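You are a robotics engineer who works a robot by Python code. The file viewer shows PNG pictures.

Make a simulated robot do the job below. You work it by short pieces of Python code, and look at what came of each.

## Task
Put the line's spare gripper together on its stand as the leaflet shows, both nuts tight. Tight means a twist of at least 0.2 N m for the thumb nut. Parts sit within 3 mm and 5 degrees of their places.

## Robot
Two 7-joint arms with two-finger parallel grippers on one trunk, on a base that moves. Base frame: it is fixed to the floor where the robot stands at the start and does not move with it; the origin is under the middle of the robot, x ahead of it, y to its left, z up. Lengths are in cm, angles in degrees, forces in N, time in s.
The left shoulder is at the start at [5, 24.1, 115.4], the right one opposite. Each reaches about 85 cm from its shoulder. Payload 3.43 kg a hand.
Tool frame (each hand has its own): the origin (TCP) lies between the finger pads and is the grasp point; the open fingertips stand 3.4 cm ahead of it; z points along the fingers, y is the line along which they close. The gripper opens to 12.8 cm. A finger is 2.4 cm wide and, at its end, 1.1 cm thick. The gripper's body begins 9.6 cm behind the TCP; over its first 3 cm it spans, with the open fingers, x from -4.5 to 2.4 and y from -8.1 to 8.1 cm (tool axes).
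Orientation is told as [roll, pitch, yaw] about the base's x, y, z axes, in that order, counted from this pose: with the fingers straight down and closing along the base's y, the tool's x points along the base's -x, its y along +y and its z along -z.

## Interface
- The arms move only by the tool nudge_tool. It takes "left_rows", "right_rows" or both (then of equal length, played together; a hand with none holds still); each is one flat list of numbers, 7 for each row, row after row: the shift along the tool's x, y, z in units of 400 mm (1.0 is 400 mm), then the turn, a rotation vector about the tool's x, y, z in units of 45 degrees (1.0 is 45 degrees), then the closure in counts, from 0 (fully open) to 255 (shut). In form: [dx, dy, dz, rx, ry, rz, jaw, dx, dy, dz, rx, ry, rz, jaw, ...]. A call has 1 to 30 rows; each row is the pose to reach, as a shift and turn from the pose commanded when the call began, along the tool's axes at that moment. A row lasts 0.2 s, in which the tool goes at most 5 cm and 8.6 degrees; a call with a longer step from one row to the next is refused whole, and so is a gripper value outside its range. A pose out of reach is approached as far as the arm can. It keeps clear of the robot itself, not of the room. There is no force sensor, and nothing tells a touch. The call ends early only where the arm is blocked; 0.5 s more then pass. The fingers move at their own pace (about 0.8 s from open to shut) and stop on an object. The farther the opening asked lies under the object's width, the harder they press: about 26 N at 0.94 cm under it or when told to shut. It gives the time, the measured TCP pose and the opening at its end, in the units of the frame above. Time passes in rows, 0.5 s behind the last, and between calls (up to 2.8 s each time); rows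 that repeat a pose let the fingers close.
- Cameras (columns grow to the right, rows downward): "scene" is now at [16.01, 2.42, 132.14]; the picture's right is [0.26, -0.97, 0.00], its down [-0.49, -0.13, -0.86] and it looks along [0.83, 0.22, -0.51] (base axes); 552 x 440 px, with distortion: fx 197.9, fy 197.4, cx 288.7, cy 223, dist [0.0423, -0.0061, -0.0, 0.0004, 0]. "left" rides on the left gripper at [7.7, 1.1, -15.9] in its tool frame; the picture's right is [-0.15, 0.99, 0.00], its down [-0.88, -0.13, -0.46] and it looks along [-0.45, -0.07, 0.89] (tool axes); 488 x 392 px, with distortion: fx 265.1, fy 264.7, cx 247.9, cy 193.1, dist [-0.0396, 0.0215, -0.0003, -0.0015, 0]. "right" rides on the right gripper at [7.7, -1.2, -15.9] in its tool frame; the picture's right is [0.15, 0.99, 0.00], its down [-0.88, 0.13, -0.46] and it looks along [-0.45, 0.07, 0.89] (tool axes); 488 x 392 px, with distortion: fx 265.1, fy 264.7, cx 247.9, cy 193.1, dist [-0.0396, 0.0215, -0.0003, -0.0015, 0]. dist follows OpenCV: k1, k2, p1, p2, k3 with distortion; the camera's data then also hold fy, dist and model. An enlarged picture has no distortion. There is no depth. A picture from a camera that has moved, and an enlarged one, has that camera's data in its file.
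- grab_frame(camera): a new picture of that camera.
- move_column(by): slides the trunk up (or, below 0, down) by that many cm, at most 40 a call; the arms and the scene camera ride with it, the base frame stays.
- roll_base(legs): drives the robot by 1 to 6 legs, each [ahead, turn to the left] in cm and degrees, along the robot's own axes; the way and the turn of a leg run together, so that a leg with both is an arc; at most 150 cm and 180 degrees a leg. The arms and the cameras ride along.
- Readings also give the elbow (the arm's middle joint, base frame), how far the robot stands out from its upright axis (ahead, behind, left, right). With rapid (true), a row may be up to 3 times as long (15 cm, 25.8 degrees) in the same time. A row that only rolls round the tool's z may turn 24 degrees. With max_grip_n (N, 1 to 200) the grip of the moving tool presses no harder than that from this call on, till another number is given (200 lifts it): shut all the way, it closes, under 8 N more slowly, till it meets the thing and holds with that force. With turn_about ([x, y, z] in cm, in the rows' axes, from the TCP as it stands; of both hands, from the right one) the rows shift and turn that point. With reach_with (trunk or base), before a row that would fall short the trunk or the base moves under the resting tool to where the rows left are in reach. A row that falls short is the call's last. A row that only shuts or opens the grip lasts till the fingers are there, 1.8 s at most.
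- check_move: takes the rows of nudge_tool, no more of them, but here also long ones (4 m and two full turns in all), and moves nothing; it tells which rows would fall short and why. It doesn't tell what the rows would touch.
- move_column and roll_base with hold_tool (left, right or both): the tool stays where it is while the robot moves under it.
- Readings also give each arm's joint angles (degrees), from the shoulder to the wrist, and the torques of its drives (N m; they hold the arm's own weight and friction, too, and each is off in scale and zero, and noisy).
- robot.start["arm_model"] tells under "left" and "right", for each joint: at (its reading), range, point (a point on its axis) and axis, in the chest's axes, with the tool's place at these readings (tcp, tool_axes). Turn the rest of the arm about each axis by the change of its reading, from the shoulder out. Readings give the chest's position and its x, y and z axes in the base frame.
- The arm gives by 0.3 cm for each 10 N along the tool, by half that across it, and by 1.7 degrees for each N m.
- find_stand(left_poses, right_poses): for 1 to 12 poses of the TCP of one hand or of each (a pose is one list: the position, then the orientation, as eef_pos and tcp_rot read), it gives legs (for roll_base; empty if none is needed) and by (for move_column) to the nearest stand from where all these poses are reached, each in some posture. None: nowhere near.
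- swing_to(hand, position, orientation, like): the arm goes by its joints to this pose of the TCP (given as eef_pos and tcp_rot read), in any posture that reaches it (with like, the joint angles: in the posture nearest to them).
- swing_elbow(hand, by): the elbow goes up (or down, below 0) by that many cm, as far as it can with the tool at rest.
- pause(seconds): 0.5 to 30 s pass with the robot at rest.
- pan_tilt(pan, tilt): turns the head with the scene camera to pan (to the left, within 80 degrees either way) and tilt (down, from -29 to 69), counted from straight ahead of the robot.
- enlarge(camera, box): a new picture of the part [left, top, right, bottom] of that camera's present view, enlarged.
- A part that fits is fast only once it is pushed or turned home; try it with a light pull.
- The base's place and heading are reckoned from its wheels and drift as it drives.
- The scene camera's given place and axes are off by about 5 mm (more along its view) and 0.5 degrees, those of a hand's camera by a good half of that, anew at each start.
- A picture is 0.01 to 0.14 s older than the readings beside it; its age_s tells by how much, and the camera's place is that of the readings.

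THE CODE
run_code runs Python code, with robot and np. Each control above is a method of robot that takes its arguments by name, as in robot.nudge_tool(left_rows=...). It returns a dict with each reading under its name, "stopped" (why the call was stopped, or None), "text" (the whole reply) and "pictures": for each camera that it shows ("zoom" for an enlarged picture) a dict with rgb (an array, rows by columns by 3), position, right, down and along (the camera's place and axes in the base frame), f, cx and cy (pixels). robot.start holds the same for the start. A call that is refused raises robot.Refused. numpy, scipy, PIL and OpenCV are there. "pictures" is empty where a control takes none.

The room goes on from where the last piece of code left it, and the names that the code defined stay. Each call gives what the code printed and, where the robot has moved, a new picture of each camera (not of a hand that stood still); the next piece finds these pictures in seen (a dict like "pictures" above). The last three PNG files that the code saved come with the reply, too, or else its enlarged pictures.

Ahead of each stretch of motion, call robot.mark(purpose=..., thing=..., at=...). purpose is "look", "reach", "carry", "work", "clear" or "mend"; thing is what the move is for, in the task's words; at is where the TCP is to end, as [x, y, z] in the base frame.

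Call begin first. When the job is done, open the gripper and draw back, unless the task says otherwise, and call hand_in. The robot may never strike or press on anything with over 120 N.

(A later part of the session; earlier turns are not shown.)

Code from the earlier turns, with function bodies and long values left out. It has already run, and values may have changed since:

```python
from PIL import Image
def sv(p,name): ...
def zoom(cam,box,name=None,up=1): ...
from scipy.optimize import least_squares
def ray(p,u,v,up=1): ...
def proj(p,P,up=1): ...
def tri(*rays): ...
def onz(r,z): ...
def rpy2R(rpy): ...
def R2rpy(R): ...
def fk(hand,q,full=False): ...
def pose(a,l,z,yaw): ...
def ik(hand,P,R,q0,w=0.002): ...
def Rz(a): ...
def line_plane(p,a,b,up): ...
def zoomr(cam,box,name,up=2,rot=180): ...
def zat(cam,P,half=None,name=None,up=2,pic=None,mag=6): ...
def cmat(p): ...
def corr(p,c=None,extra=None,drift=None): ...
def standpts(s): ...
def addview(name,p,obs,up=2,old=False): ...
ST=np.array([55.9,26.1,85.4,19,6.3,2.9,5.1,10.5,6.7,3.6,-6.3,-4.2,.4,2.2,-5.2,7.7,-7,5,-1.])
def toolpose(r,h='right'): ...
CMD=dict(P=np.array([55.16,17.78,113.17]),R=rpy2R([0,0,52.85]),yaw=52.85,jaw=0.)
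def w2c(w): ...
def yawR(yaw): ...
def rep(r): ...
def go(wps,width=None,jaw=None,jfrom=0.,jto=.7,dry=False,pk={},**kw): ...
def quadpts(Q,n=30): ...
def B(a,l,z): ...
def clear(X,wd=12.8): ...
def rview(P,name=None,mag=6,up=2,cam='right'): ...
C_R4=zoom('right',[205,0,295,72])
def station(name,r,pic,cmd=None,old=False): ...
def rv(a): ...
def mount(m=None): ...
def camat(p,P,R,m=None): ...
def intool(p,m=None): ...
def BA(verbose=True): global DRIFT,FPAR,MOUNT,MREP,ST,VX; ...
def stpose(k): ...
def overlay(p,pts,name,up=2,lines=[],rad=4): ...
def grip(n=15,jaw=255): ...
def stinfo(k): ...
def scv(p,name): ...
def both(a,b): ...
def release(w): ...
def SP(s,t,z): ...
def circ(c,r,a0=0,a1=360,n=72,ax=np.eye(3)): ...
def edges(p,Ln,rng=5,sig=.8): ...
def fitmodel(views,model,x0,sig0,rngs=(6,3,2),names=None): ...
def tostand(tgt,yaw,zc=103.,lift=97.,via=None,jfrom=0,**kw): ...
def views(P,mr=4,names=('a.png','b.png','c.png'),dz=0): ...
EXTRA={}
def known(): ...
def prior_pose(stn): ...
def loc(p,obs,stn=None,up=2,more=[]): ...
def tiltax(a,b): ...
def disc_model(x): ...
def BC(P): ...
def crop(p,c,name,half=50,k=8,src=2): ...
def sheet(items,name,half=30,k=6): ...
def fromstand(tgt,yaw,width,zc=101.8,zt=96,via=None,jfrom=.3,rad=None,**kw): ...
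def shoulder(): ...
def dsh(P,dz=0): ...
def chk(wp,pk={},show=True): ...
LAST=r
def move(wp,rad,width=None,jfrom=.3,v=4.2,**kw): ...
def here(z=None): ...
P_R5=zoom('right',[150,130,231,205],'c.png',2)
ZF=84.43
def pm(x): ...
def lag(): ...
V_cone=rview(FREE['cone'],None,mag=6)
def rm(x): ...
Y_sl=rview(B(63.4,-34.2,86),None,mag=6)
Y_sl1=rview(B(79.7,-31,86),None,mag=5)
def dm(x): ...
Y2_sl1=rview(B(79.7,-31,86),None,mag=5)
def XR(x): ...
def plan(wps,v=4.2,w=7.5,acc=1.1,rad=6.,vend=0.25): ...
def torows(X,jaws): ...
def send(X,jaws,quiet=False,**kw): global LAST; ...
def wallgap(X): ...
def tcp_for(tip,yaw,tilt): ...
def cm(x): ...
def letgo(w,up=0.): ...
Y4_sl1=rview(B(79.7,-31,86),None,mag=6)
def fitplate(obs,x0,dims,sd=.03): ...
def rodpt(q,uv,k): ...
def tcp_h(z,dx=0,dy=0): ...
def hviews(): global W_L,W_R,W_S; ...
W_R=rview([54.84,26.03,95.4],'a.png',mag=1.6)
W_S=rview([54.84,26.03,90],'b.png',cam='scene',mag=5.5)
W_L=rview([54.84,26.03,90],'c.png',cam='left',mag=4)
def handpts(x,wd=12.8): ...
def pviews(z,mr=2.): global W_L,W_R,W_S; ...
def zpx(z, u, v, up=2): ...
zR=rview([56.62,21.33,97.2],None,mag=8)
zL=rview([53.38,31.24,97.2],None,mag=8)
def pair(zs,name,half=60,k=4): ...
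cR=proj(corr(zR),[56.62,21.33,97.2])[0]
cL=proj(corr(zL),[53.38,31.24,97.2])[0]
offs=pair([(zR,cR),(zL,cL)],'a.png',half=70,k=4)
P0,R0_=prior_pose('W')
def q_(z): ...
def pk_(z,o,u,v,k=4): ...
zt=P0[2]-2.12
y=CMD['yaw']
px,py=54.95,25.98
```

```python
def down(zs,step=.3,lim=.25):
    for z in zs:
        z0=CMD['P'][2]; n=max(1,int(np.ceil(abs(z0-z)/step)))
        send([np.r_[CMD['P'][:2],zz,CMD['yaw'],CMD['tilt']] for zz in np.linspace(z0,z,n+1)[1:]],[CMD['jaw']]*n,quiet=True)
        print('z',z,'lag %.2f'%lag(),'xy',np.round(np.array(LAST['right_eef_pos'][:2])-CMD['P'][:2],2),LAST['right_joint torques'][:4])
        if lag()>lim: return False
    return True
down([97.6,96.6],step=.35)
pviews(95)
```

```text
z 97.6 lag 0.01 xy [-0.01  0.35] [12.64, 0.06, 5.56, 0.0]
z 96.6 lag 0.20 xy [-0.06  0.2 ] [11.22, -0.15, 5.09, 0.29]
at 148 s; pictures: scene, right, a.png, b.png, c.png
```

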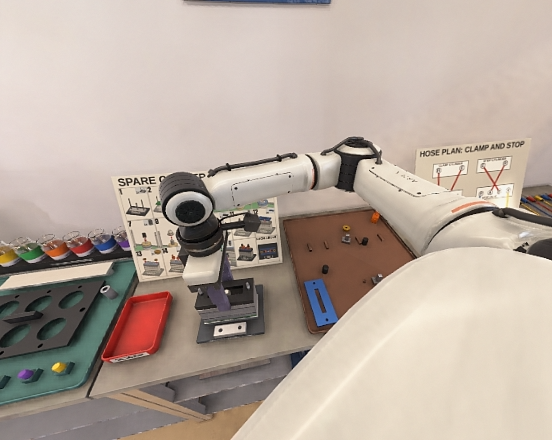

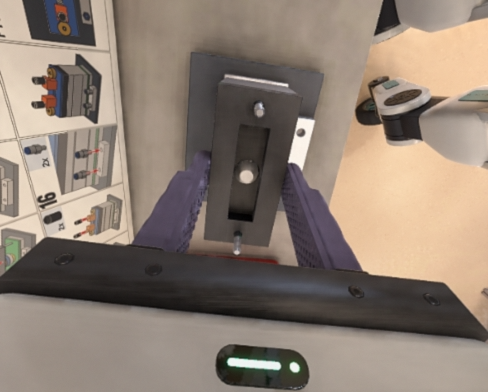

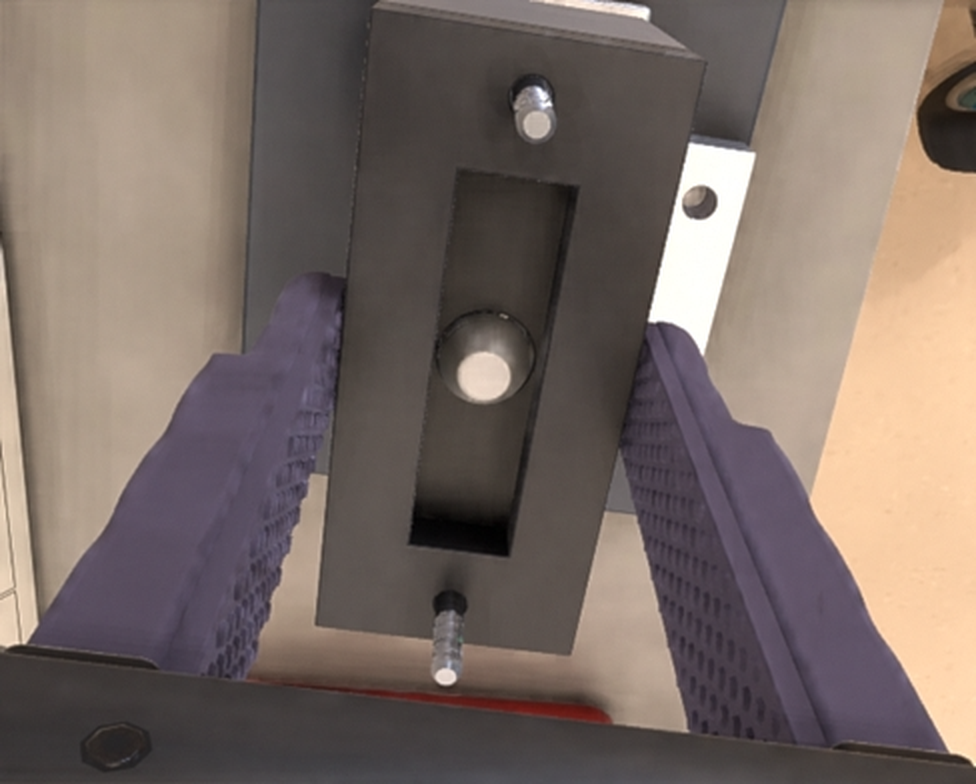

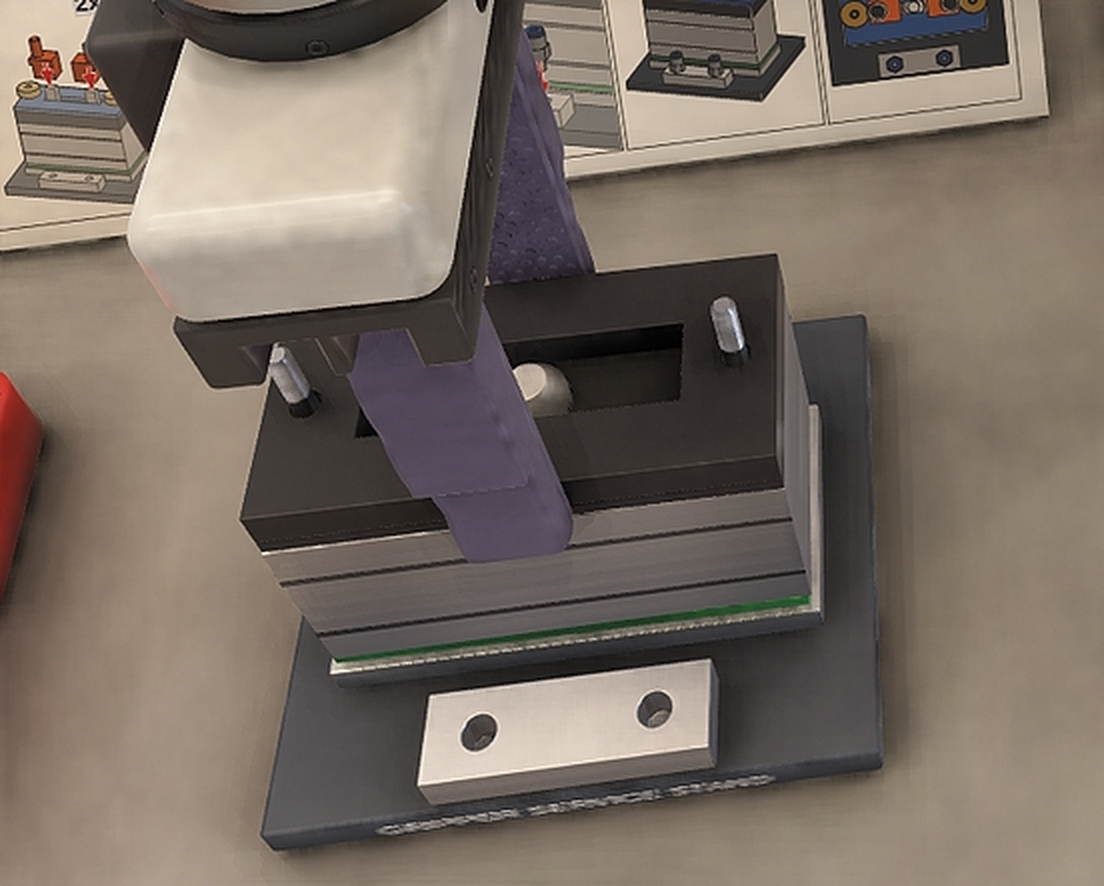

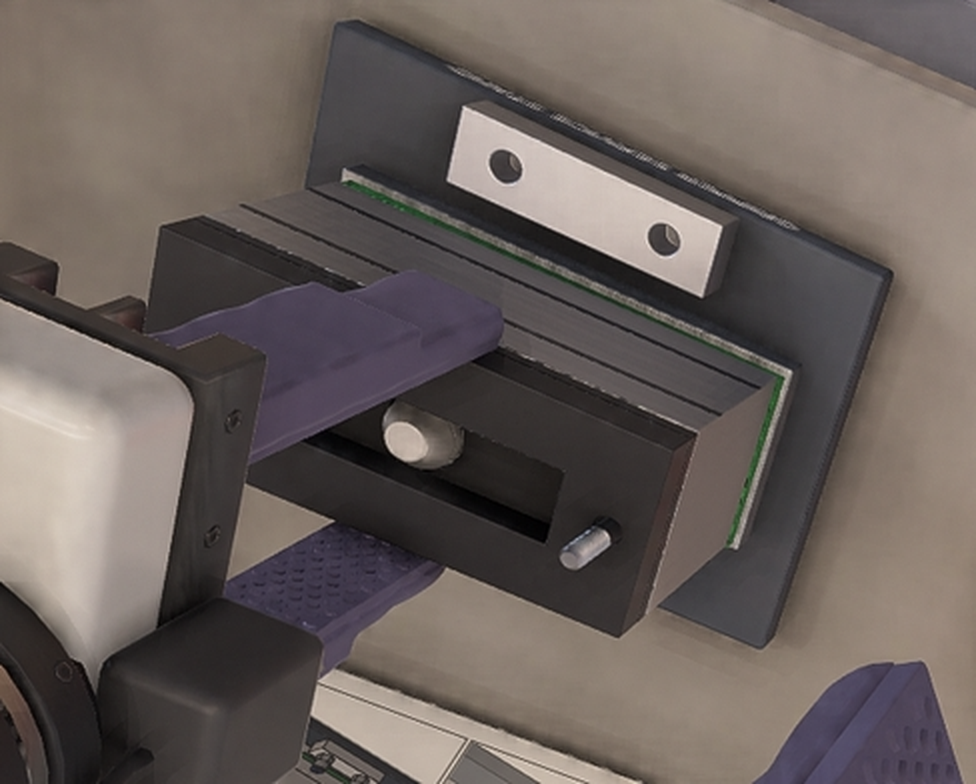

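```python
pics=[k for k,v in globals().items() if isinstance(v,dict) and 'rgb' in v and 'position' in v]
print(pics)
import os; print(sorted(os.listdir('.')))
def show(z,name,up=2):
    im=Image.fromarray(z['rgb']); im.resize((im.width*up,im.height*up),Image.LANCZOS).save(name)
show(Y2_sl1,'a.png'); show(Y_sl,'b.png'); show(P_R5,'c.png')
```

```text
['Z1', 'Z2', 'Z3', 'L1', 'L2', 'S1', 'S0', 'p', 'q', 'R1', 'R2', 'Rk', 'Lk', 'A_R', 'A_L', 'A_S', 'B_R', 'B_S', 'B_R2', 'F1', 'F2', 'B_S2', 'pc', 'Sn', 'C_R', 'C_R2', 'F3', 'F4', 'C_R3', 'C_R4', 'C_R5', 'C_S', 'D_R', 'D_S', 'E_R', 'G_R', 'G_S', 'G_L', 'H_R', 'H_S', 'H_L', 'I_R', 'I_S', 'I_L', 'J_R', 'J_R2', 'J_S', 'K_R', 'M_R', 'M_S', 'M_L', 'qS', 'qL', 'N_R', 'N_S', 'N_L', 'O_R', 'qZ3', 'qZ2', 'qZ1', 'O_L', 'O_S', 'Q_R', 'Q_S', 'Q_L', 'P_R', 'P_R2', 'P_R3', 'P_R4', 'P_R5', 'qP', 'T_R', 'T_S', 'T_L', 'U_R', 'U_S', 'U_L', 'qJ', 'V_R', 'V_R2', 'V_S', 'V_f1', 'V_cone', 'V_nut', 'V_f2', 'W_R', 'W_S', 'W_L', 'X_R', 'X_S', 'X_L', 'Y_R', 'Y_R2', 'Y_S', 'Y_sl', 'Y_sp', 'Y_sl1', 'Y2_R', 'Y2_S', 'Y2_L', 'Y2_sl1', 'W_R2', 'Sx', 'qV', 'Y3_R', 'Y3_S', 'Y3_L', 'Y3_g', 'Y3_f', 'Y3_n', 'q2', 'Y4_R', 'Y4_S', 'Y4_L', 'Y4_f2', 'Y4_sl1', 'Y4_cap', 'Y4_fit', 'qq', 'qa', '_', 'Y5_R', 'Y5_S', 'Y5_L', 'zR', 'zL', 'zSR', 'zLR']
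['.link', '.mark', '.new', '.shown', 'a.png', 'b.png', 'c.png', 'now.json', 'pics', 'printed.txt']
at 148 s; pictures: a.png, b.png, c.png
```

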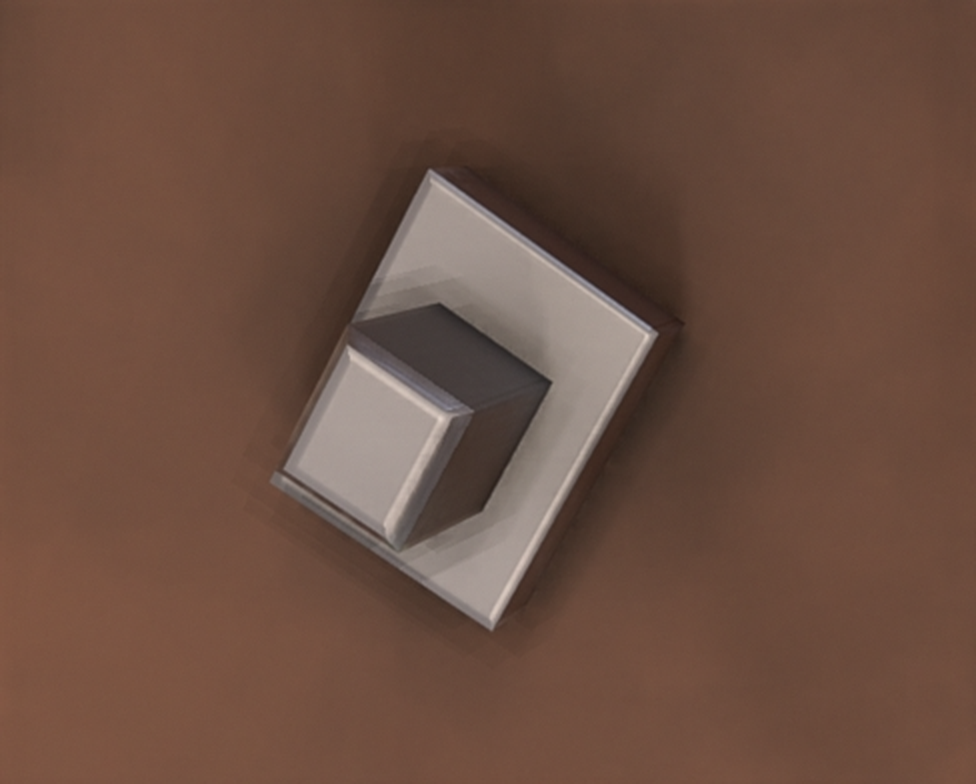

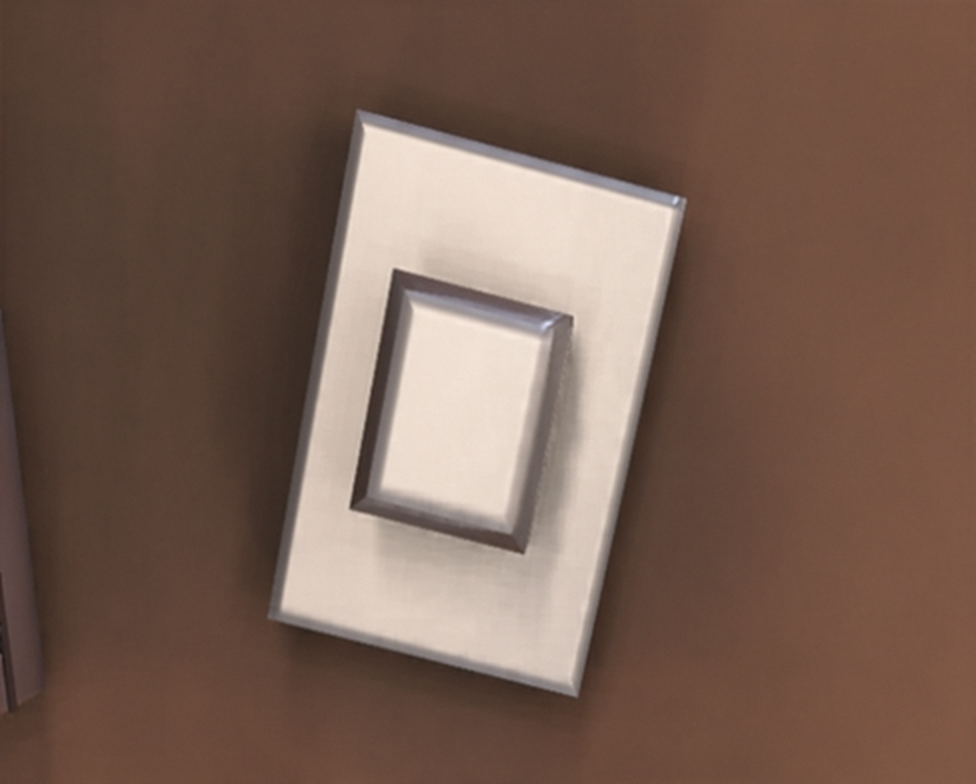

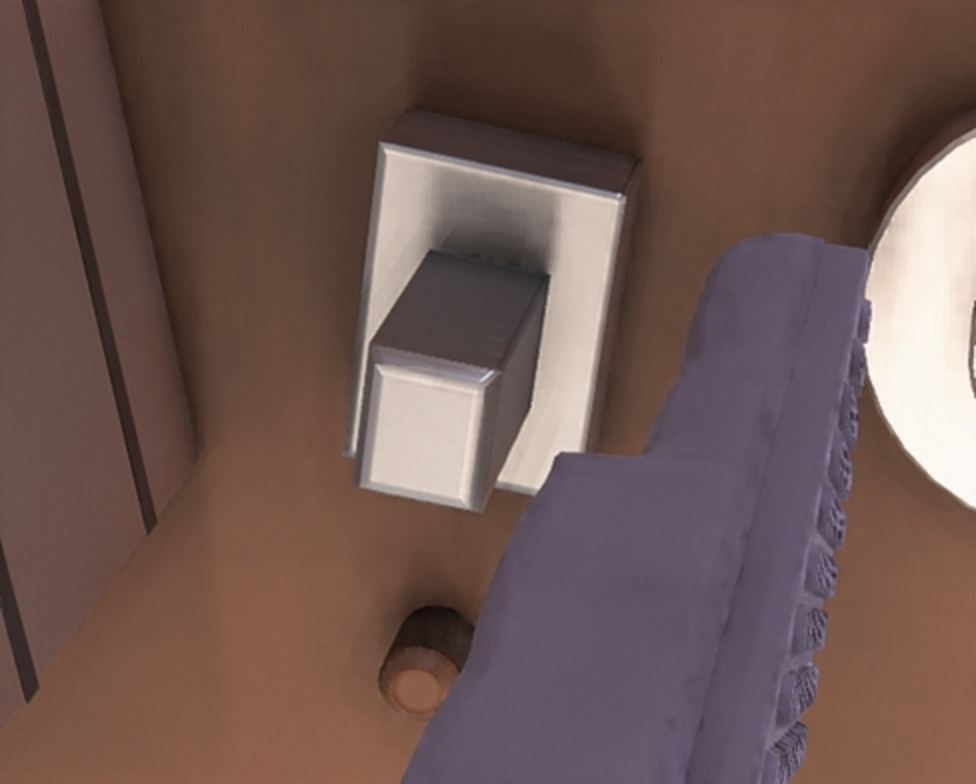

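```python
names=['F1','F2','F3','F4','C_R2','C_R3','C_R4','C_R5','B_R2','L1','L2','Z1']
S=Image.new('RGB',(488*4,392*3))
from PIL import ImageDraw
for i,n in enumerate(names):
    im=Image.fromarray(globals()[n]['rgb']).resize((488,392)); ImageDraw.Draw(im).text((5,5),n,fill=(255,0,0)); S.paste(im,(488*(i%4),392*(i//4)))
S.save('a.png')
```

```text
at 148 s; pictures: a.png
```

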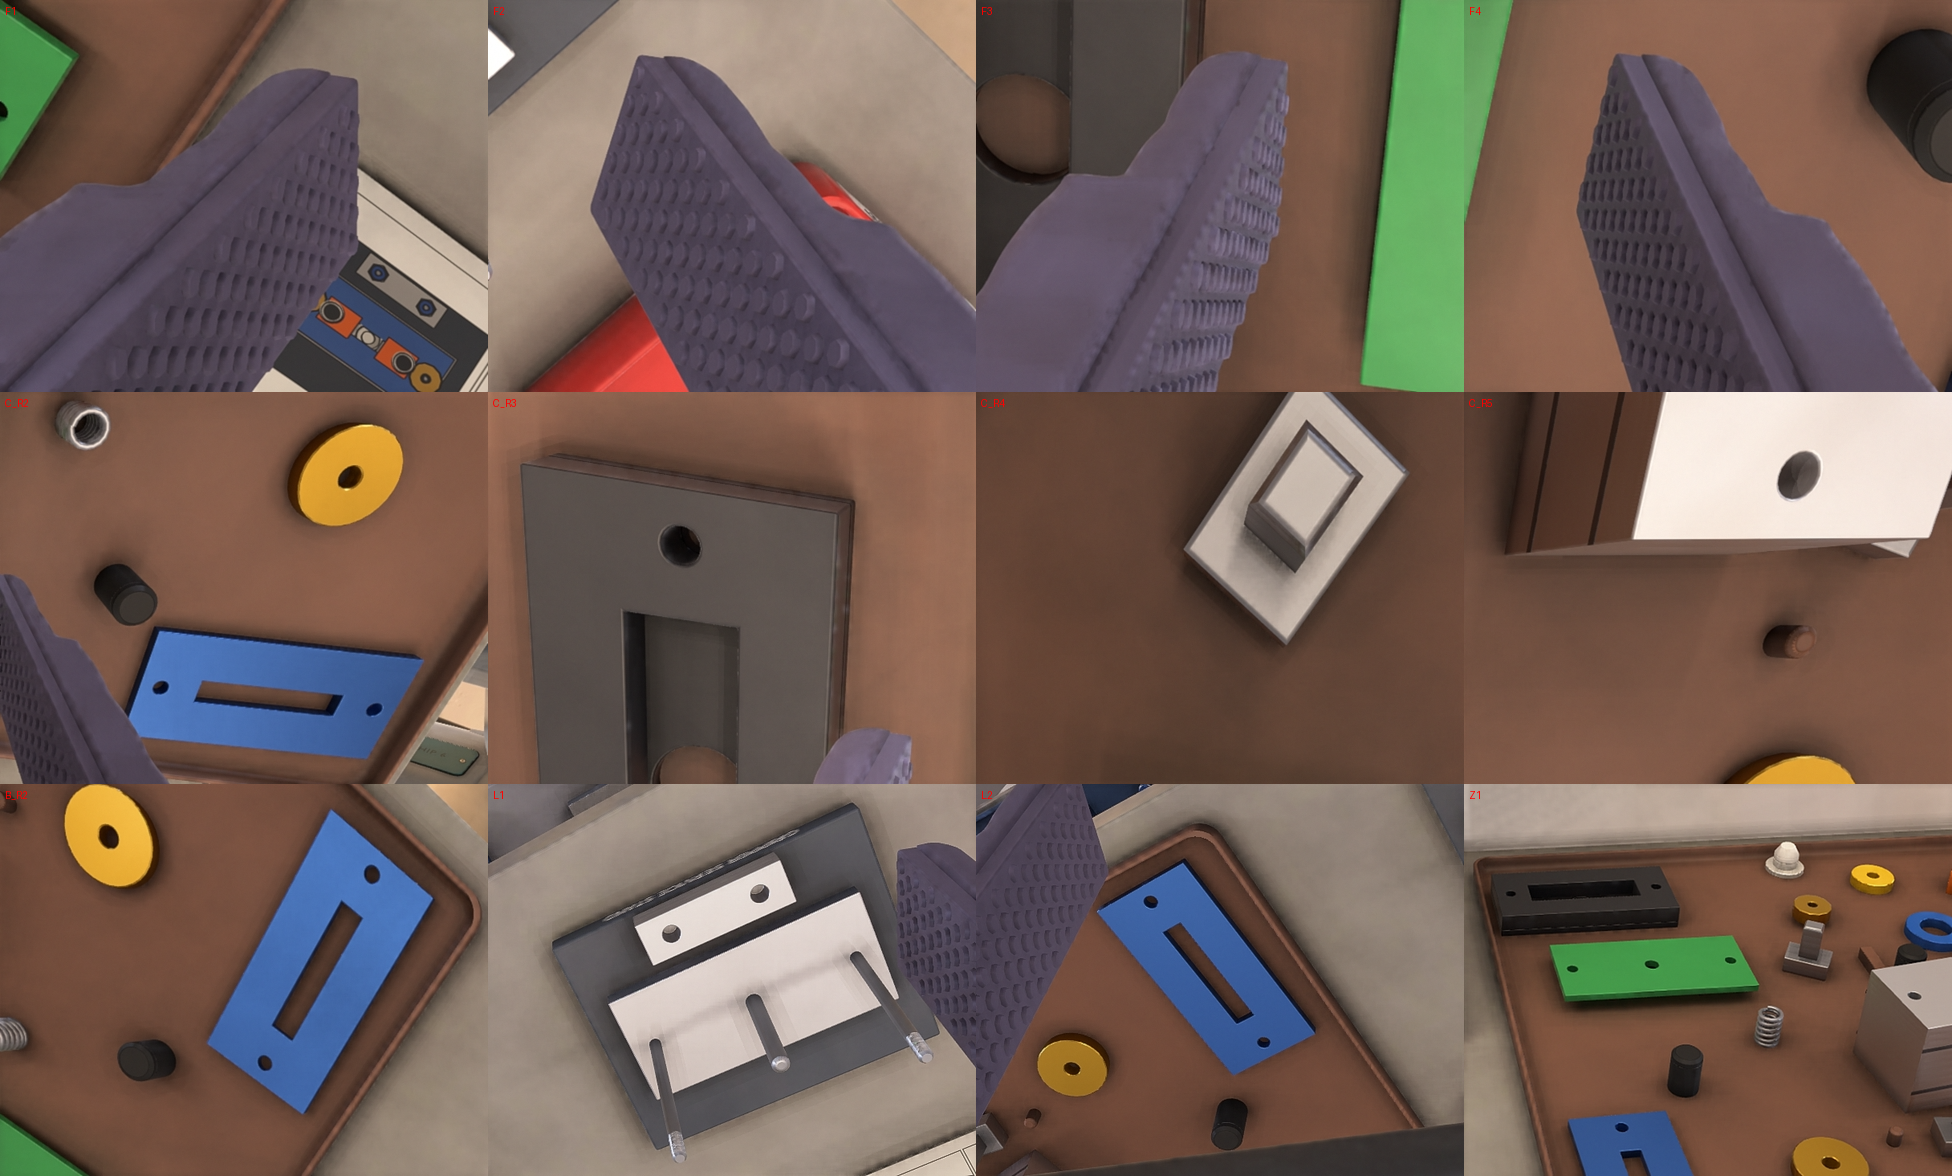

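```python
def slidepts(c,yaw,d):
    L,W,H,l,w,T=d; A=Rz(yaw); o={}
    for k,(s,t) in {'1':(1,1),'2':(1,-1),'3':(-1,-1),'4':(-1,1)}.items():
        o['b'+k]=c+A@np.array([s*L/2,t*W/2,0]); o['t'+k]=c+A@np.array([s*L/2,t*W/2,H-.03]); o['p'+k]=c+A@np.array([s*l/2,t*w/2,H]); o['q'+k]=c+A@np.array([s*l/2,t*w/2,T-.1])
    return o
# find the corner order from the rays
for nm,z,uvs in [('Y_sl',Y_sl,[(358,110),(686,197),(577,697),(269,617)]),('P_R5',P_R5,[(380,143),(626,194),(343,456)]),('Y2_sl1',Y2_sl1,[(430,169),(659,333),(493,631),(270,481)])]:
    print(nm,[np.round(onz(ray(corr(z),u,v,2),85.5),2)[:2] for u,v in uvs])
show(Y4_sl1,'a.png'); show(Y_sl1,'b.png'); show(C_R4,'c.png')
```

```text
Y_sl [array([ 72.43, -12.67]), array([ 70.51, -13.16]), array([ 69.83, -10.43]), array([71.76, -9.96])]
P_R5 [array([ 72.5 , -12.73]), array([ 70.59, -13.24]), array([ 71.82, -10.03])]
Y2_sl1 [array([86.51, -4.57]), array([84.54, -4.29]), array([84.94, -1.53]), array([86.91, -1.82])]
at 148 s; pictures: a.png, b.png, c.png
```

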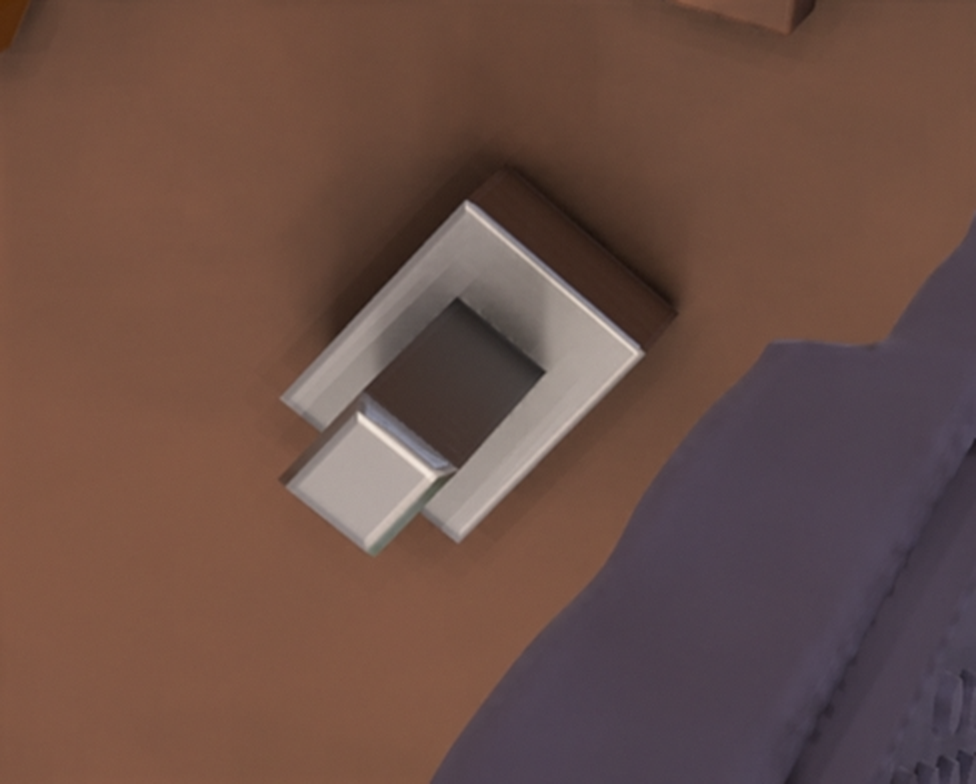

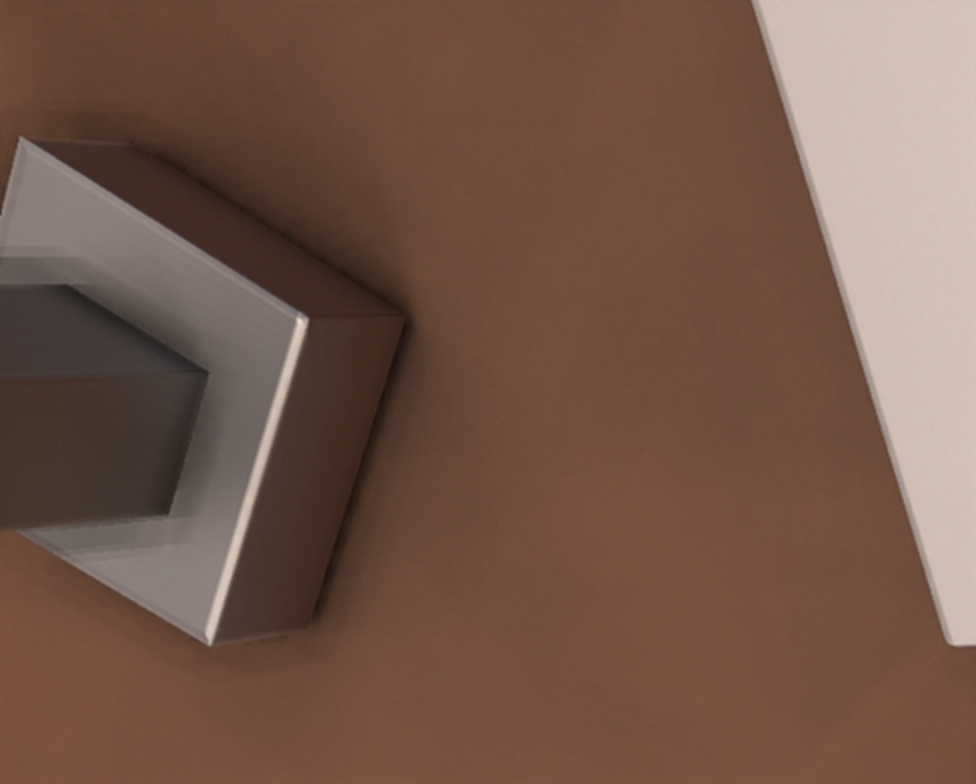

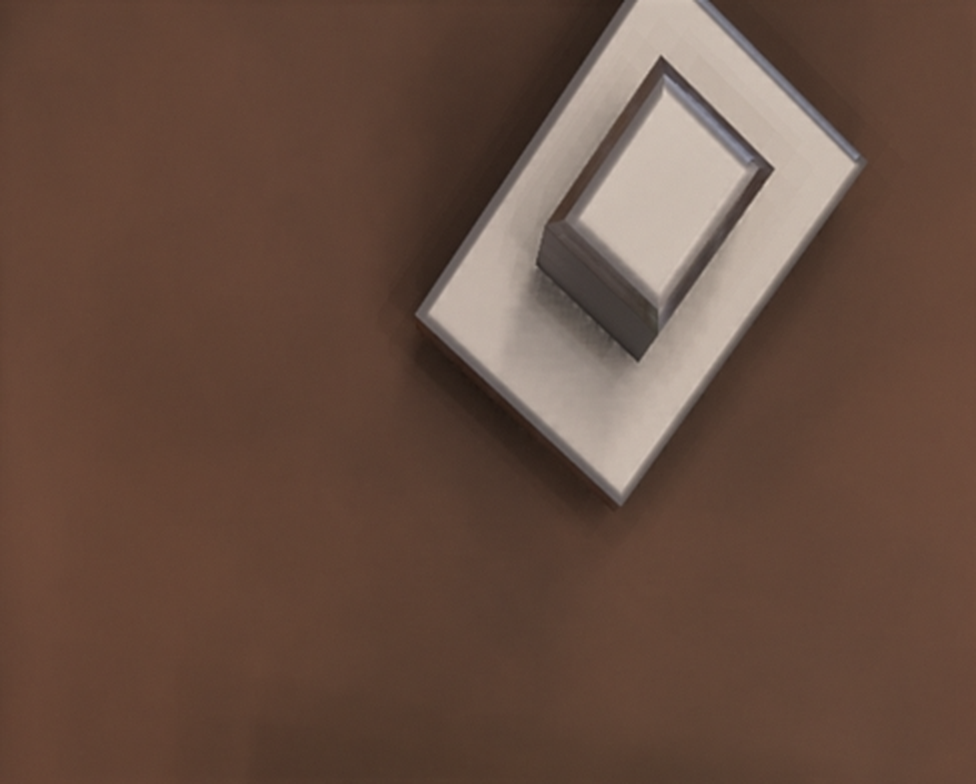

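```python
# slide yaw = direction of long axis; corner 1:(+L,+W) 2:(+L,-W) 3:(-L,-W) 4:(-L,+W)
# slide2: long axis ~104 deg: 1=(69.83,-10.43) 2=(71.76,-9.96) 3=(72.43,-12.67) 4=(70.51,-13.16)
obs=[(2,Y_sl,{'t3':(358,110),'t4':(686,197),'t1':(577,697),'t2':(269,617)}),
     (2,P_R5,{'t3':(380,143),'t4':(626,194),'t2':(343,456),'b3':(413,107),'b4':(641,157),'p3':(432,250),'p4':(550,274),'q3':(371,345),'q4':(499,372),'q1':(481,513),'q2':(355,487)}),
     (1,Y2_sl1,{'t3':(430,169),'t4':(659,333),'t1':(493,631),'t2':(270,481),'b4':(684,322),'p3':(440,304),'p4':(552,381),'p1':(483,510),'q3':(351,324),'q4':(471,411),'q1':(401,549)}),
     (1,Y4_sl1,{'t3':(467,200),'t4':(645,352),'t1':(459,542),'t2':(279,399),'b3':(508,166),'b4':(678,313),'p3':(457,299),'p4':(544,373)}),
     (1,Y_sl1,{'t3':(22,137),'t4':(308,317),'t1':(212,645),'b3':(130,143),'b4':(405,316),'b1':(312,626),'p3':(66,286),'p4':(208,373),'p1':(170,514)})]
def f(x):
    o=[]
    for i,(s,z,ob) in enumerate(obs):
        e=x[12+3*i:15+3*i]; c=np.r_[x[3*(s-1):3*(s-1)+2],ZF]+e; K=slidepts(c,x[3*(s-1)+2],x[6:12])
        o.append((proj(corr(z),np.array([K[k] for k in ob]),2)-np.array(list(ob.values()))).ravel()/2); o.append(e/.1)
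    return np.concatenate(o)
r=least_squares(f,np.r_[85.7,-3.05,82,71.15,-11.6,104,2.8,2,1.1,1.2,1,2.9,np.zeros(15)],loss='soft_l1'); print(r.x[:12],r.x[12:].reshape(5,3),np.abs(r.fun).mean())
SL1=r.x[:3].copy(); SL2=r.x[3:6].copy(); SLD=r.x[6:12].copy()
```

```text
[ 85.78  -3.03  81.84  71.17 -11.58 104.17   2.8    1.99   1.03   1.18   0.98   3.3 ] [[-0.03  0.03  0.05]
 [ 0.03 -0.03  0.01]
 [-0.03  0.   -0.04]
 [-0.    0.04 -0.02]
 [ 0.04 -0.04  0.04]] 0.48707701164251865
at 148 s; pictures: none, as the robot has not moved
```

```python
show(V_cone,'a.png')
A_1=rview([55,26.29,94],'b.png',mag=4); A_2=rview([55,26.29,94],'c.png',cam='left',mag=8)
```

```text
at 148 s; pictures: a.png, b.png, c.png
```

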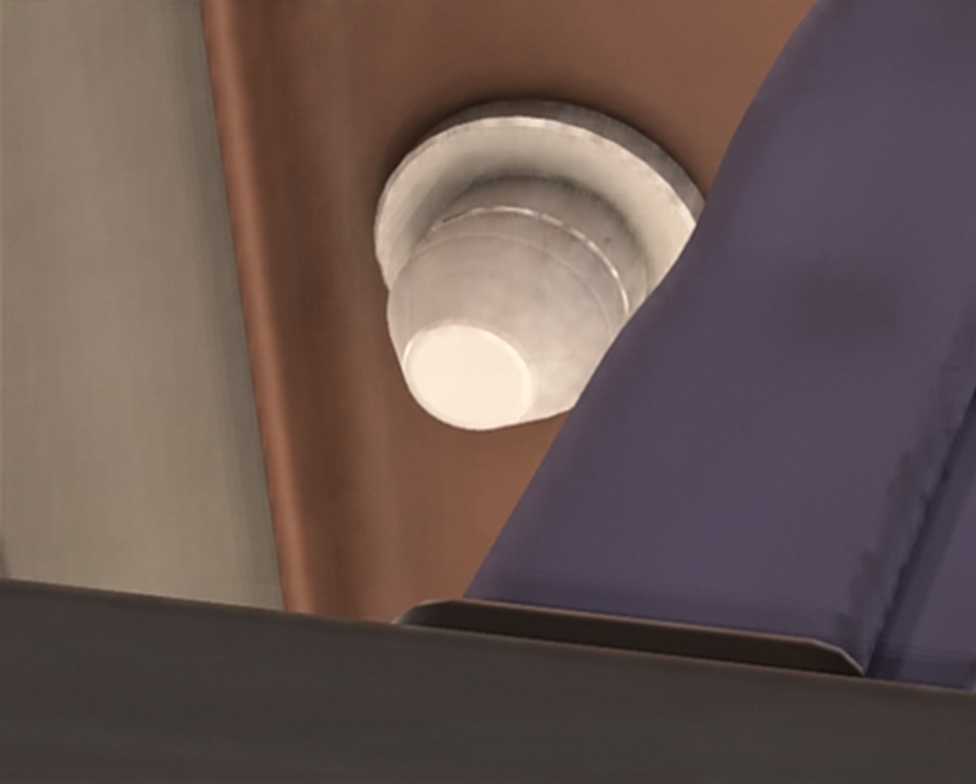

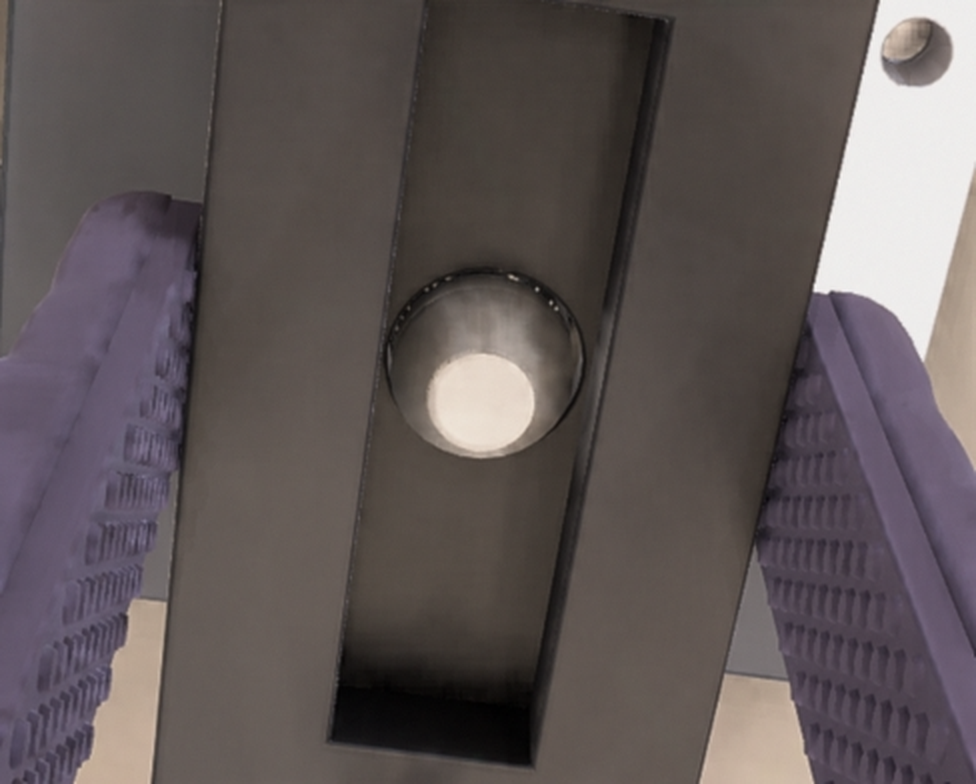

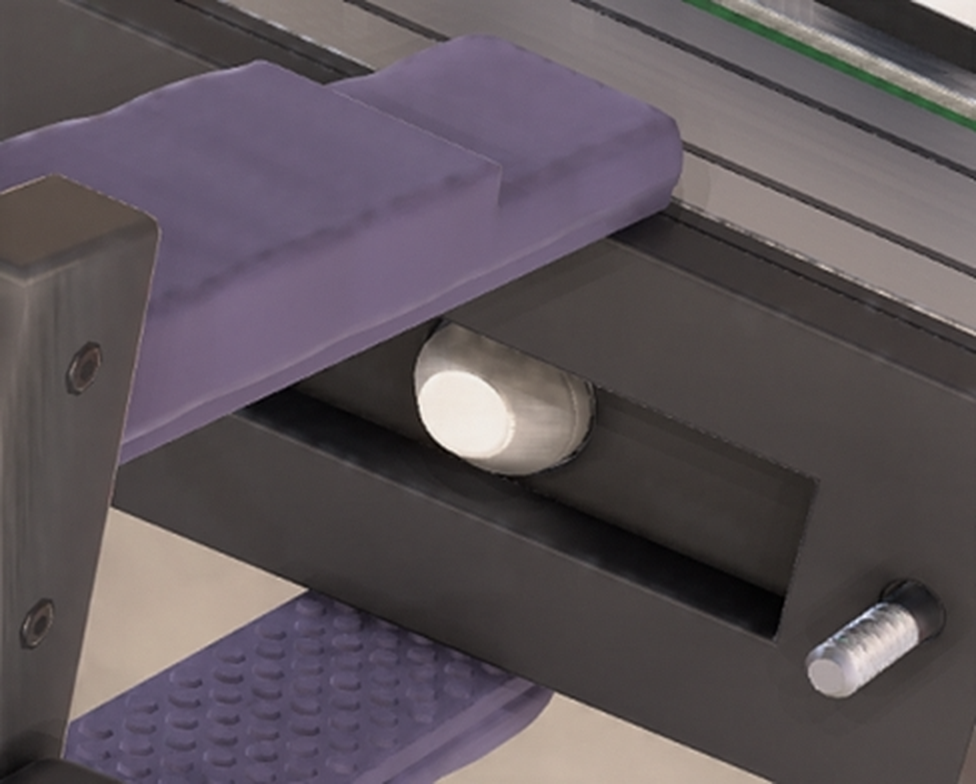

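```python
print(EXTRA, ST)
qR=loc(W_R,{'rodR':(537,123),'rodL':(445,676),'holeR':(699,202)},'W')
qS=loc(W_S,{'rodR':(724,304),'rodL':(279,353),'holeL':(479,732),'holeR':(654,709),'blkFL':(417,783),'blkFR':(710,745),'blkBR':(711,659),'blkBL':(428,696)})
qL=loc(W_L,{'rodR':(571,561),'holeL':(506,165),'holeR':(664,239)})
def ST_(P):
    d=np.array(P)-np.r_[ST[:2],0]; a=np.radians(ST[3]); return np.array([-d[0]*np.sin(a)+d[1]*np.cos(a), d[0]*np.cos(a)+d[1]*np.sin(a), d[2]])
print(ST_(SP(1,2,3)))
for nm,rs in {'gFR':[ray(qR,706,60,2),ray(qS,777,455,2),ray(qL,667,449,2)],'gBR':[ray(qR,373,11,2),ray(qS,776,254,2),ray(qL,621,637,2)],'gFL':[ray(qR,572,654,2),ray(qS,240,515,2),ray(qL,160,225,2)],
  'pFR':[ray(qR,580,185,2),ray(qS,682,399,2),ray(qL,562,467,2)],'pBR':[ray(qR,457,170,2),ray(qS,684,323,2),ray(qL,545,543,2)],'pFL':[ray(qR,510,556,2),ray(qS,356,437,2)],'cone':[ray(qR,484,376,2),ray(qL,405,441,2)]}.items():
    P,e=tri(*rs); print(nm,ST_(P),e)
```

```text
{'HFL': array([50.39, 31.26, 92.91]), 'HFR': array([54.32, 19.51, 92.89]), 'HBL': array([55.63, 33.01, 92.94]), 'HBR': array([59.56, 21.26, 92.93])} [55.   26.29 86.31 18.14  6.39  2.96  5.22 10.61  6.76  3.59 -6.17 -4.03  0.4   2.2  -5.11  7.7  -7.    5.   -1.  ]
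right loc [ 0.08  0.07 -0.04 -0.02  0.02  0.04] res [-0.5  0.2  0.1 -0.3  0.3  0. ]
W true [54.98 26.27 96.71] true-cmd [0.03 0.29 0.11] [-0.06  0.05 -0.15]
scene loc [-0.11  0.05  0.    0.14 -0.04 -0.14] res [-0.1  0.3 -1.   0.4  0.1 -0.3  0.6 -0.2  0.1  0.5 -0.9  0.3  0.1 -0.2  0.8 -0.8]
left loc [-0.12  0.   -0.34 -0.51 -4.9   4.14] res [-115.3  -46.6  154.3   64.6   -0.     0.2]
[1. 2. 3.]
gFR [-3.96 -1.33 89.59] [3.08, 1.997, 3.876]
gBR [-4.1   5.88 87.7 ] [2.89, 1.737, 3.029]
gFL [ -1.01  -5.67 104.68] [4.93, 3.787, 4.085]
pFR [-2.96 -0.34 92.37] [1.126, 0.769, 1.203]
pBR [-2.96  2.01 92.27] [1.034, 0.654, 1.053]
pFL [ 3.82 -1.08 94.63] [0.01, 0.01]
cone [-2.44 -0.81 98.37] [1.276, 1.276]
at 148 s; pictures: none, as the robot has not moved
```

```python
qL=loc(W_L,{'rodL':(571,561),'holeR':(506,165),'holeL':(664,239)})
for nm,rs in {'gFR':[ray(qR,706,60,2),ray(qS,777,455,2),ray(qL,160,225,2)],'gBR':[ray(qR,373,11,2),ray(qS,776,254,2)],'gFL':[ray(qR,572,654,2),ray(qS,240,515,2),ray(qL,667,449,2)],'gBL':[ray(qR,316,625,2),ray(qL,621,637,2)],
  'pFR':[ray(qR,580,185,2),ray(qS,682,399,2)],'pBR':[ray(qR,457,170,2),ray(qS,684,323,2)],'pFL':[ray(qR,510,556,2),ray(qS,356,437,2),ray(qL,562,467,2)],'pBL':[ray(qR,409,544,2),ray(qL,545,543,2)],'cone':[ray(qR,484,376,2),ray(qL,405,441,2)]}.items():
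    P,e=tri(*rs); print(nm,ST_(P),e)
```

```text
left loc [-0.04 -0.12  0.06 -0.02  0.02  0.03] res [-0.2 -1.  -0.   0.7  0.1  0.1]
gFR [-6.24 -2.77 94.61] [0.013, 0.008, 0.015]
gBR [-6.18  2.72 94.67] [0.004, 0.004]
gFL [ 6.06 -2.79 94.76] [0.04, 0.054, 0.019]
gBL [ 6.19  2.76 94.59] [0.009, 0.009]
pFR [-3.93 -1.08 94.68] [0.001, 0.001]
pBR [-3.86  1.05 94.59] [0.008, 0.008]
pFL [ 3.78 -1.11 94.68] [0.032, 0.03, 0.044]
pBL [ 3.81  1.02 94.66] [0.014, 0.014]
cone [-0.04  0.02 94.45] [0.0, 0.0]
at 148 s; pictures: none, as the robot has not moved
```

```python
ZG=94.65
for k,(s,t) in {'gFL':(6.16,-2.78),'gFR':(-6.24,-2.78),'gBL':(6.16,2.74),'gBR':(-6.24,2.74),'pFL':(3.8,-1.095),'pFR':(-3.89,-1.095),'pBL':(3.8,1.04),'pBR':(-3.89,1.04)}.items(): EXTRA[k]=SP(s,t,ZG)
robot.mark(purpose='clear',thing='guide plate',at=[54.95,25.98,102.3])
letgo(6.8,up=0.1)
g=np.r_[SL1[:2]-[0,.12],ZF+1.5+3.4]
robot.mark(purpose='reach',thing='slide',at=list(g))
wp=[(np.r_[CMD['P'][:2],103.],CMD['yaw']),(np.r_[g[:2],97.5],SL1[2]),(g,SL1[2])]
X,j=go(wp,width=3.2,jfrom=.35,dry=True,pk=dict(rad=[2.5,4.5])); print(X.round(1))
move(wp,[2.5,4.5],width=3.2,jfrom=.35)
G_R=rview(np.r_[SL1[:2],86],'a.png',mag=4); station('G',LAST,G_R,CMD)
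```

```text
[[ 55.   26.   97.5 108.1   0. ]
 [ 55.   26.   99.2 108.1   0. ]
 [ 55.2  25.8 102.  107.9   0. ]
 [ 57.8  23.3 102.5 105.7   0. ]
 [ 60.7  20.6 102.  103.3   0. ]
 [ 63.6  17.8 101.5 100.8   0. ]
 [ 66.5  15.  100.9  98.3   0. ]
 [ 69.5  12.3 100.4  95.8   0. ]
 [ 72.4   9.5  99.9  93.3   0. ]
 [ 75.3   6.8  99.4  90.8   0. ]
 [ 78.2   4.   98.8  88.3   0. ]
 [ 81.1   1.2  98.3  85.8   0. ]
 [ 84.   -1.5  97.5  83.3   0. ]
 [ 85.7  -3.   94.7  81.9   0. ]
 [ 85.8  -3.2  91.9  81.8   0. ]
 [ 85.8  -3.2  90.1  81.8   0. ]
 [ 85.8  -3.2  89.3  81.8   0. ]]
rows 17 leaflet 9.5 dmin 33.8 dmax 42.7 every row is in reach
t 152.9 cmd [85.78 -3.15 89.33] 81.84 meas-cmd [-0.12  0.23  0.02] [0.01 0.1  0.16] w 3.18 
   q [66.7, 89.3, -83.1, 98.6, 87.3, -73.8, -19.4] tq [5.91, 3.61, 5.14, 0.28, -0.06, 0.01, 0.1] chest [22.55, -0.07, 122.04] elbow [70.63, -27.62, 121.36]
at 153 s; pictures: scene, right, a.png
```

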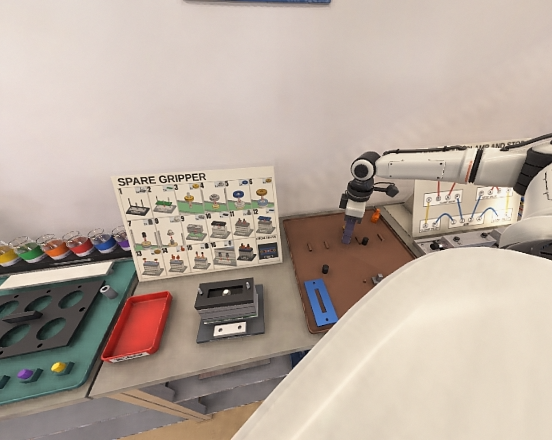

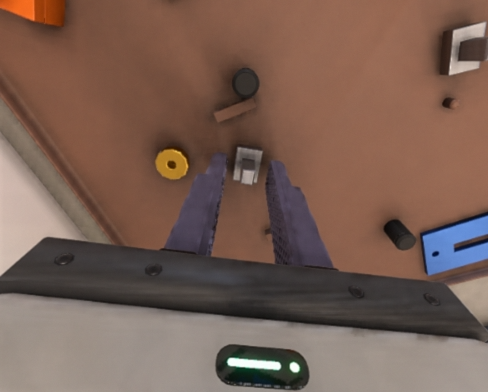

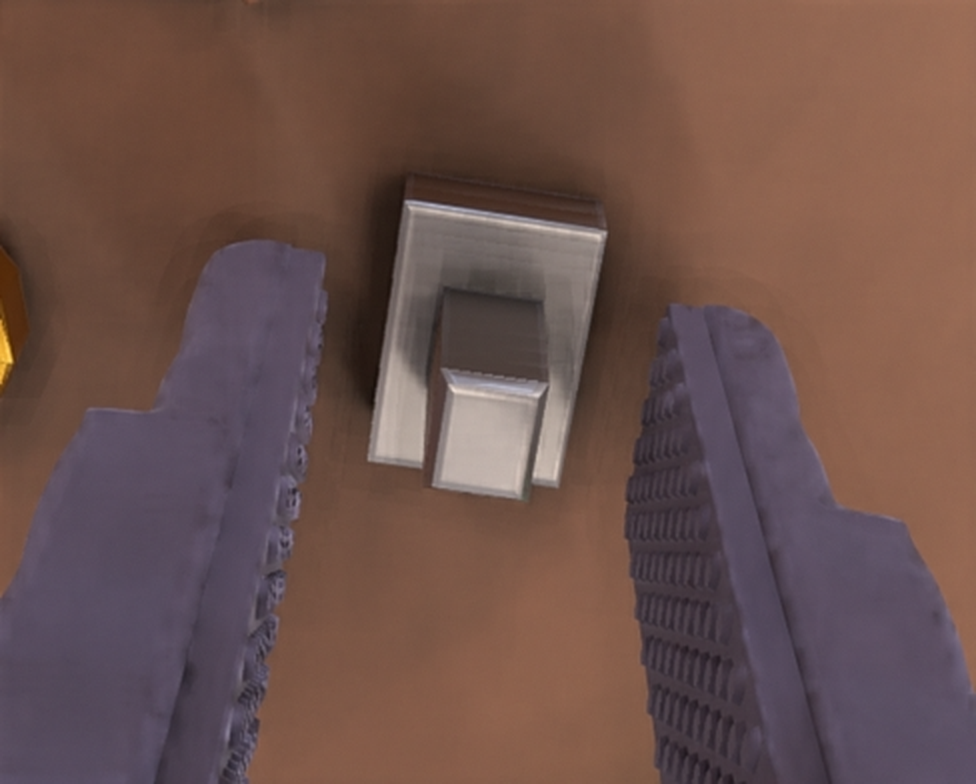

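```python
G_nut=rview([91.6,-3.28,85.5],None,mag=6); G_cap=rview([85.95,-9.35,86],None,mag=6); G_f1=rview([99,-14,86.5],None,mag=4)
grip(12)
G2_R=rview(np.r_[SL1[:2],86],'a.png',mag=4); station('G2',LAST,G2_R,CMD)
show(G_nut,'b.png')
G_leaf=zoom('scene',[185,205,285,275],'c.png',2)
```

```text
t 154.7 cmd [85.78 -3.15 89.33] 81.84 meas-cmd [-0.12  0.31 -0.02] [0.01 0.1  0.16] w 0.92 
   q [66.7, 89.4, -83.0, 98.7, 87.3, -73.9, -19.4] tq [6.38, 3.83, 5.31, 0.16, 0.07, -0.05, 0.11] chest [22.55, -0.07, 122.04] elbow [70.63, -27.62, 121.36]
at 155 s; pictures: scene, right, a.png, b.png, c.png
```

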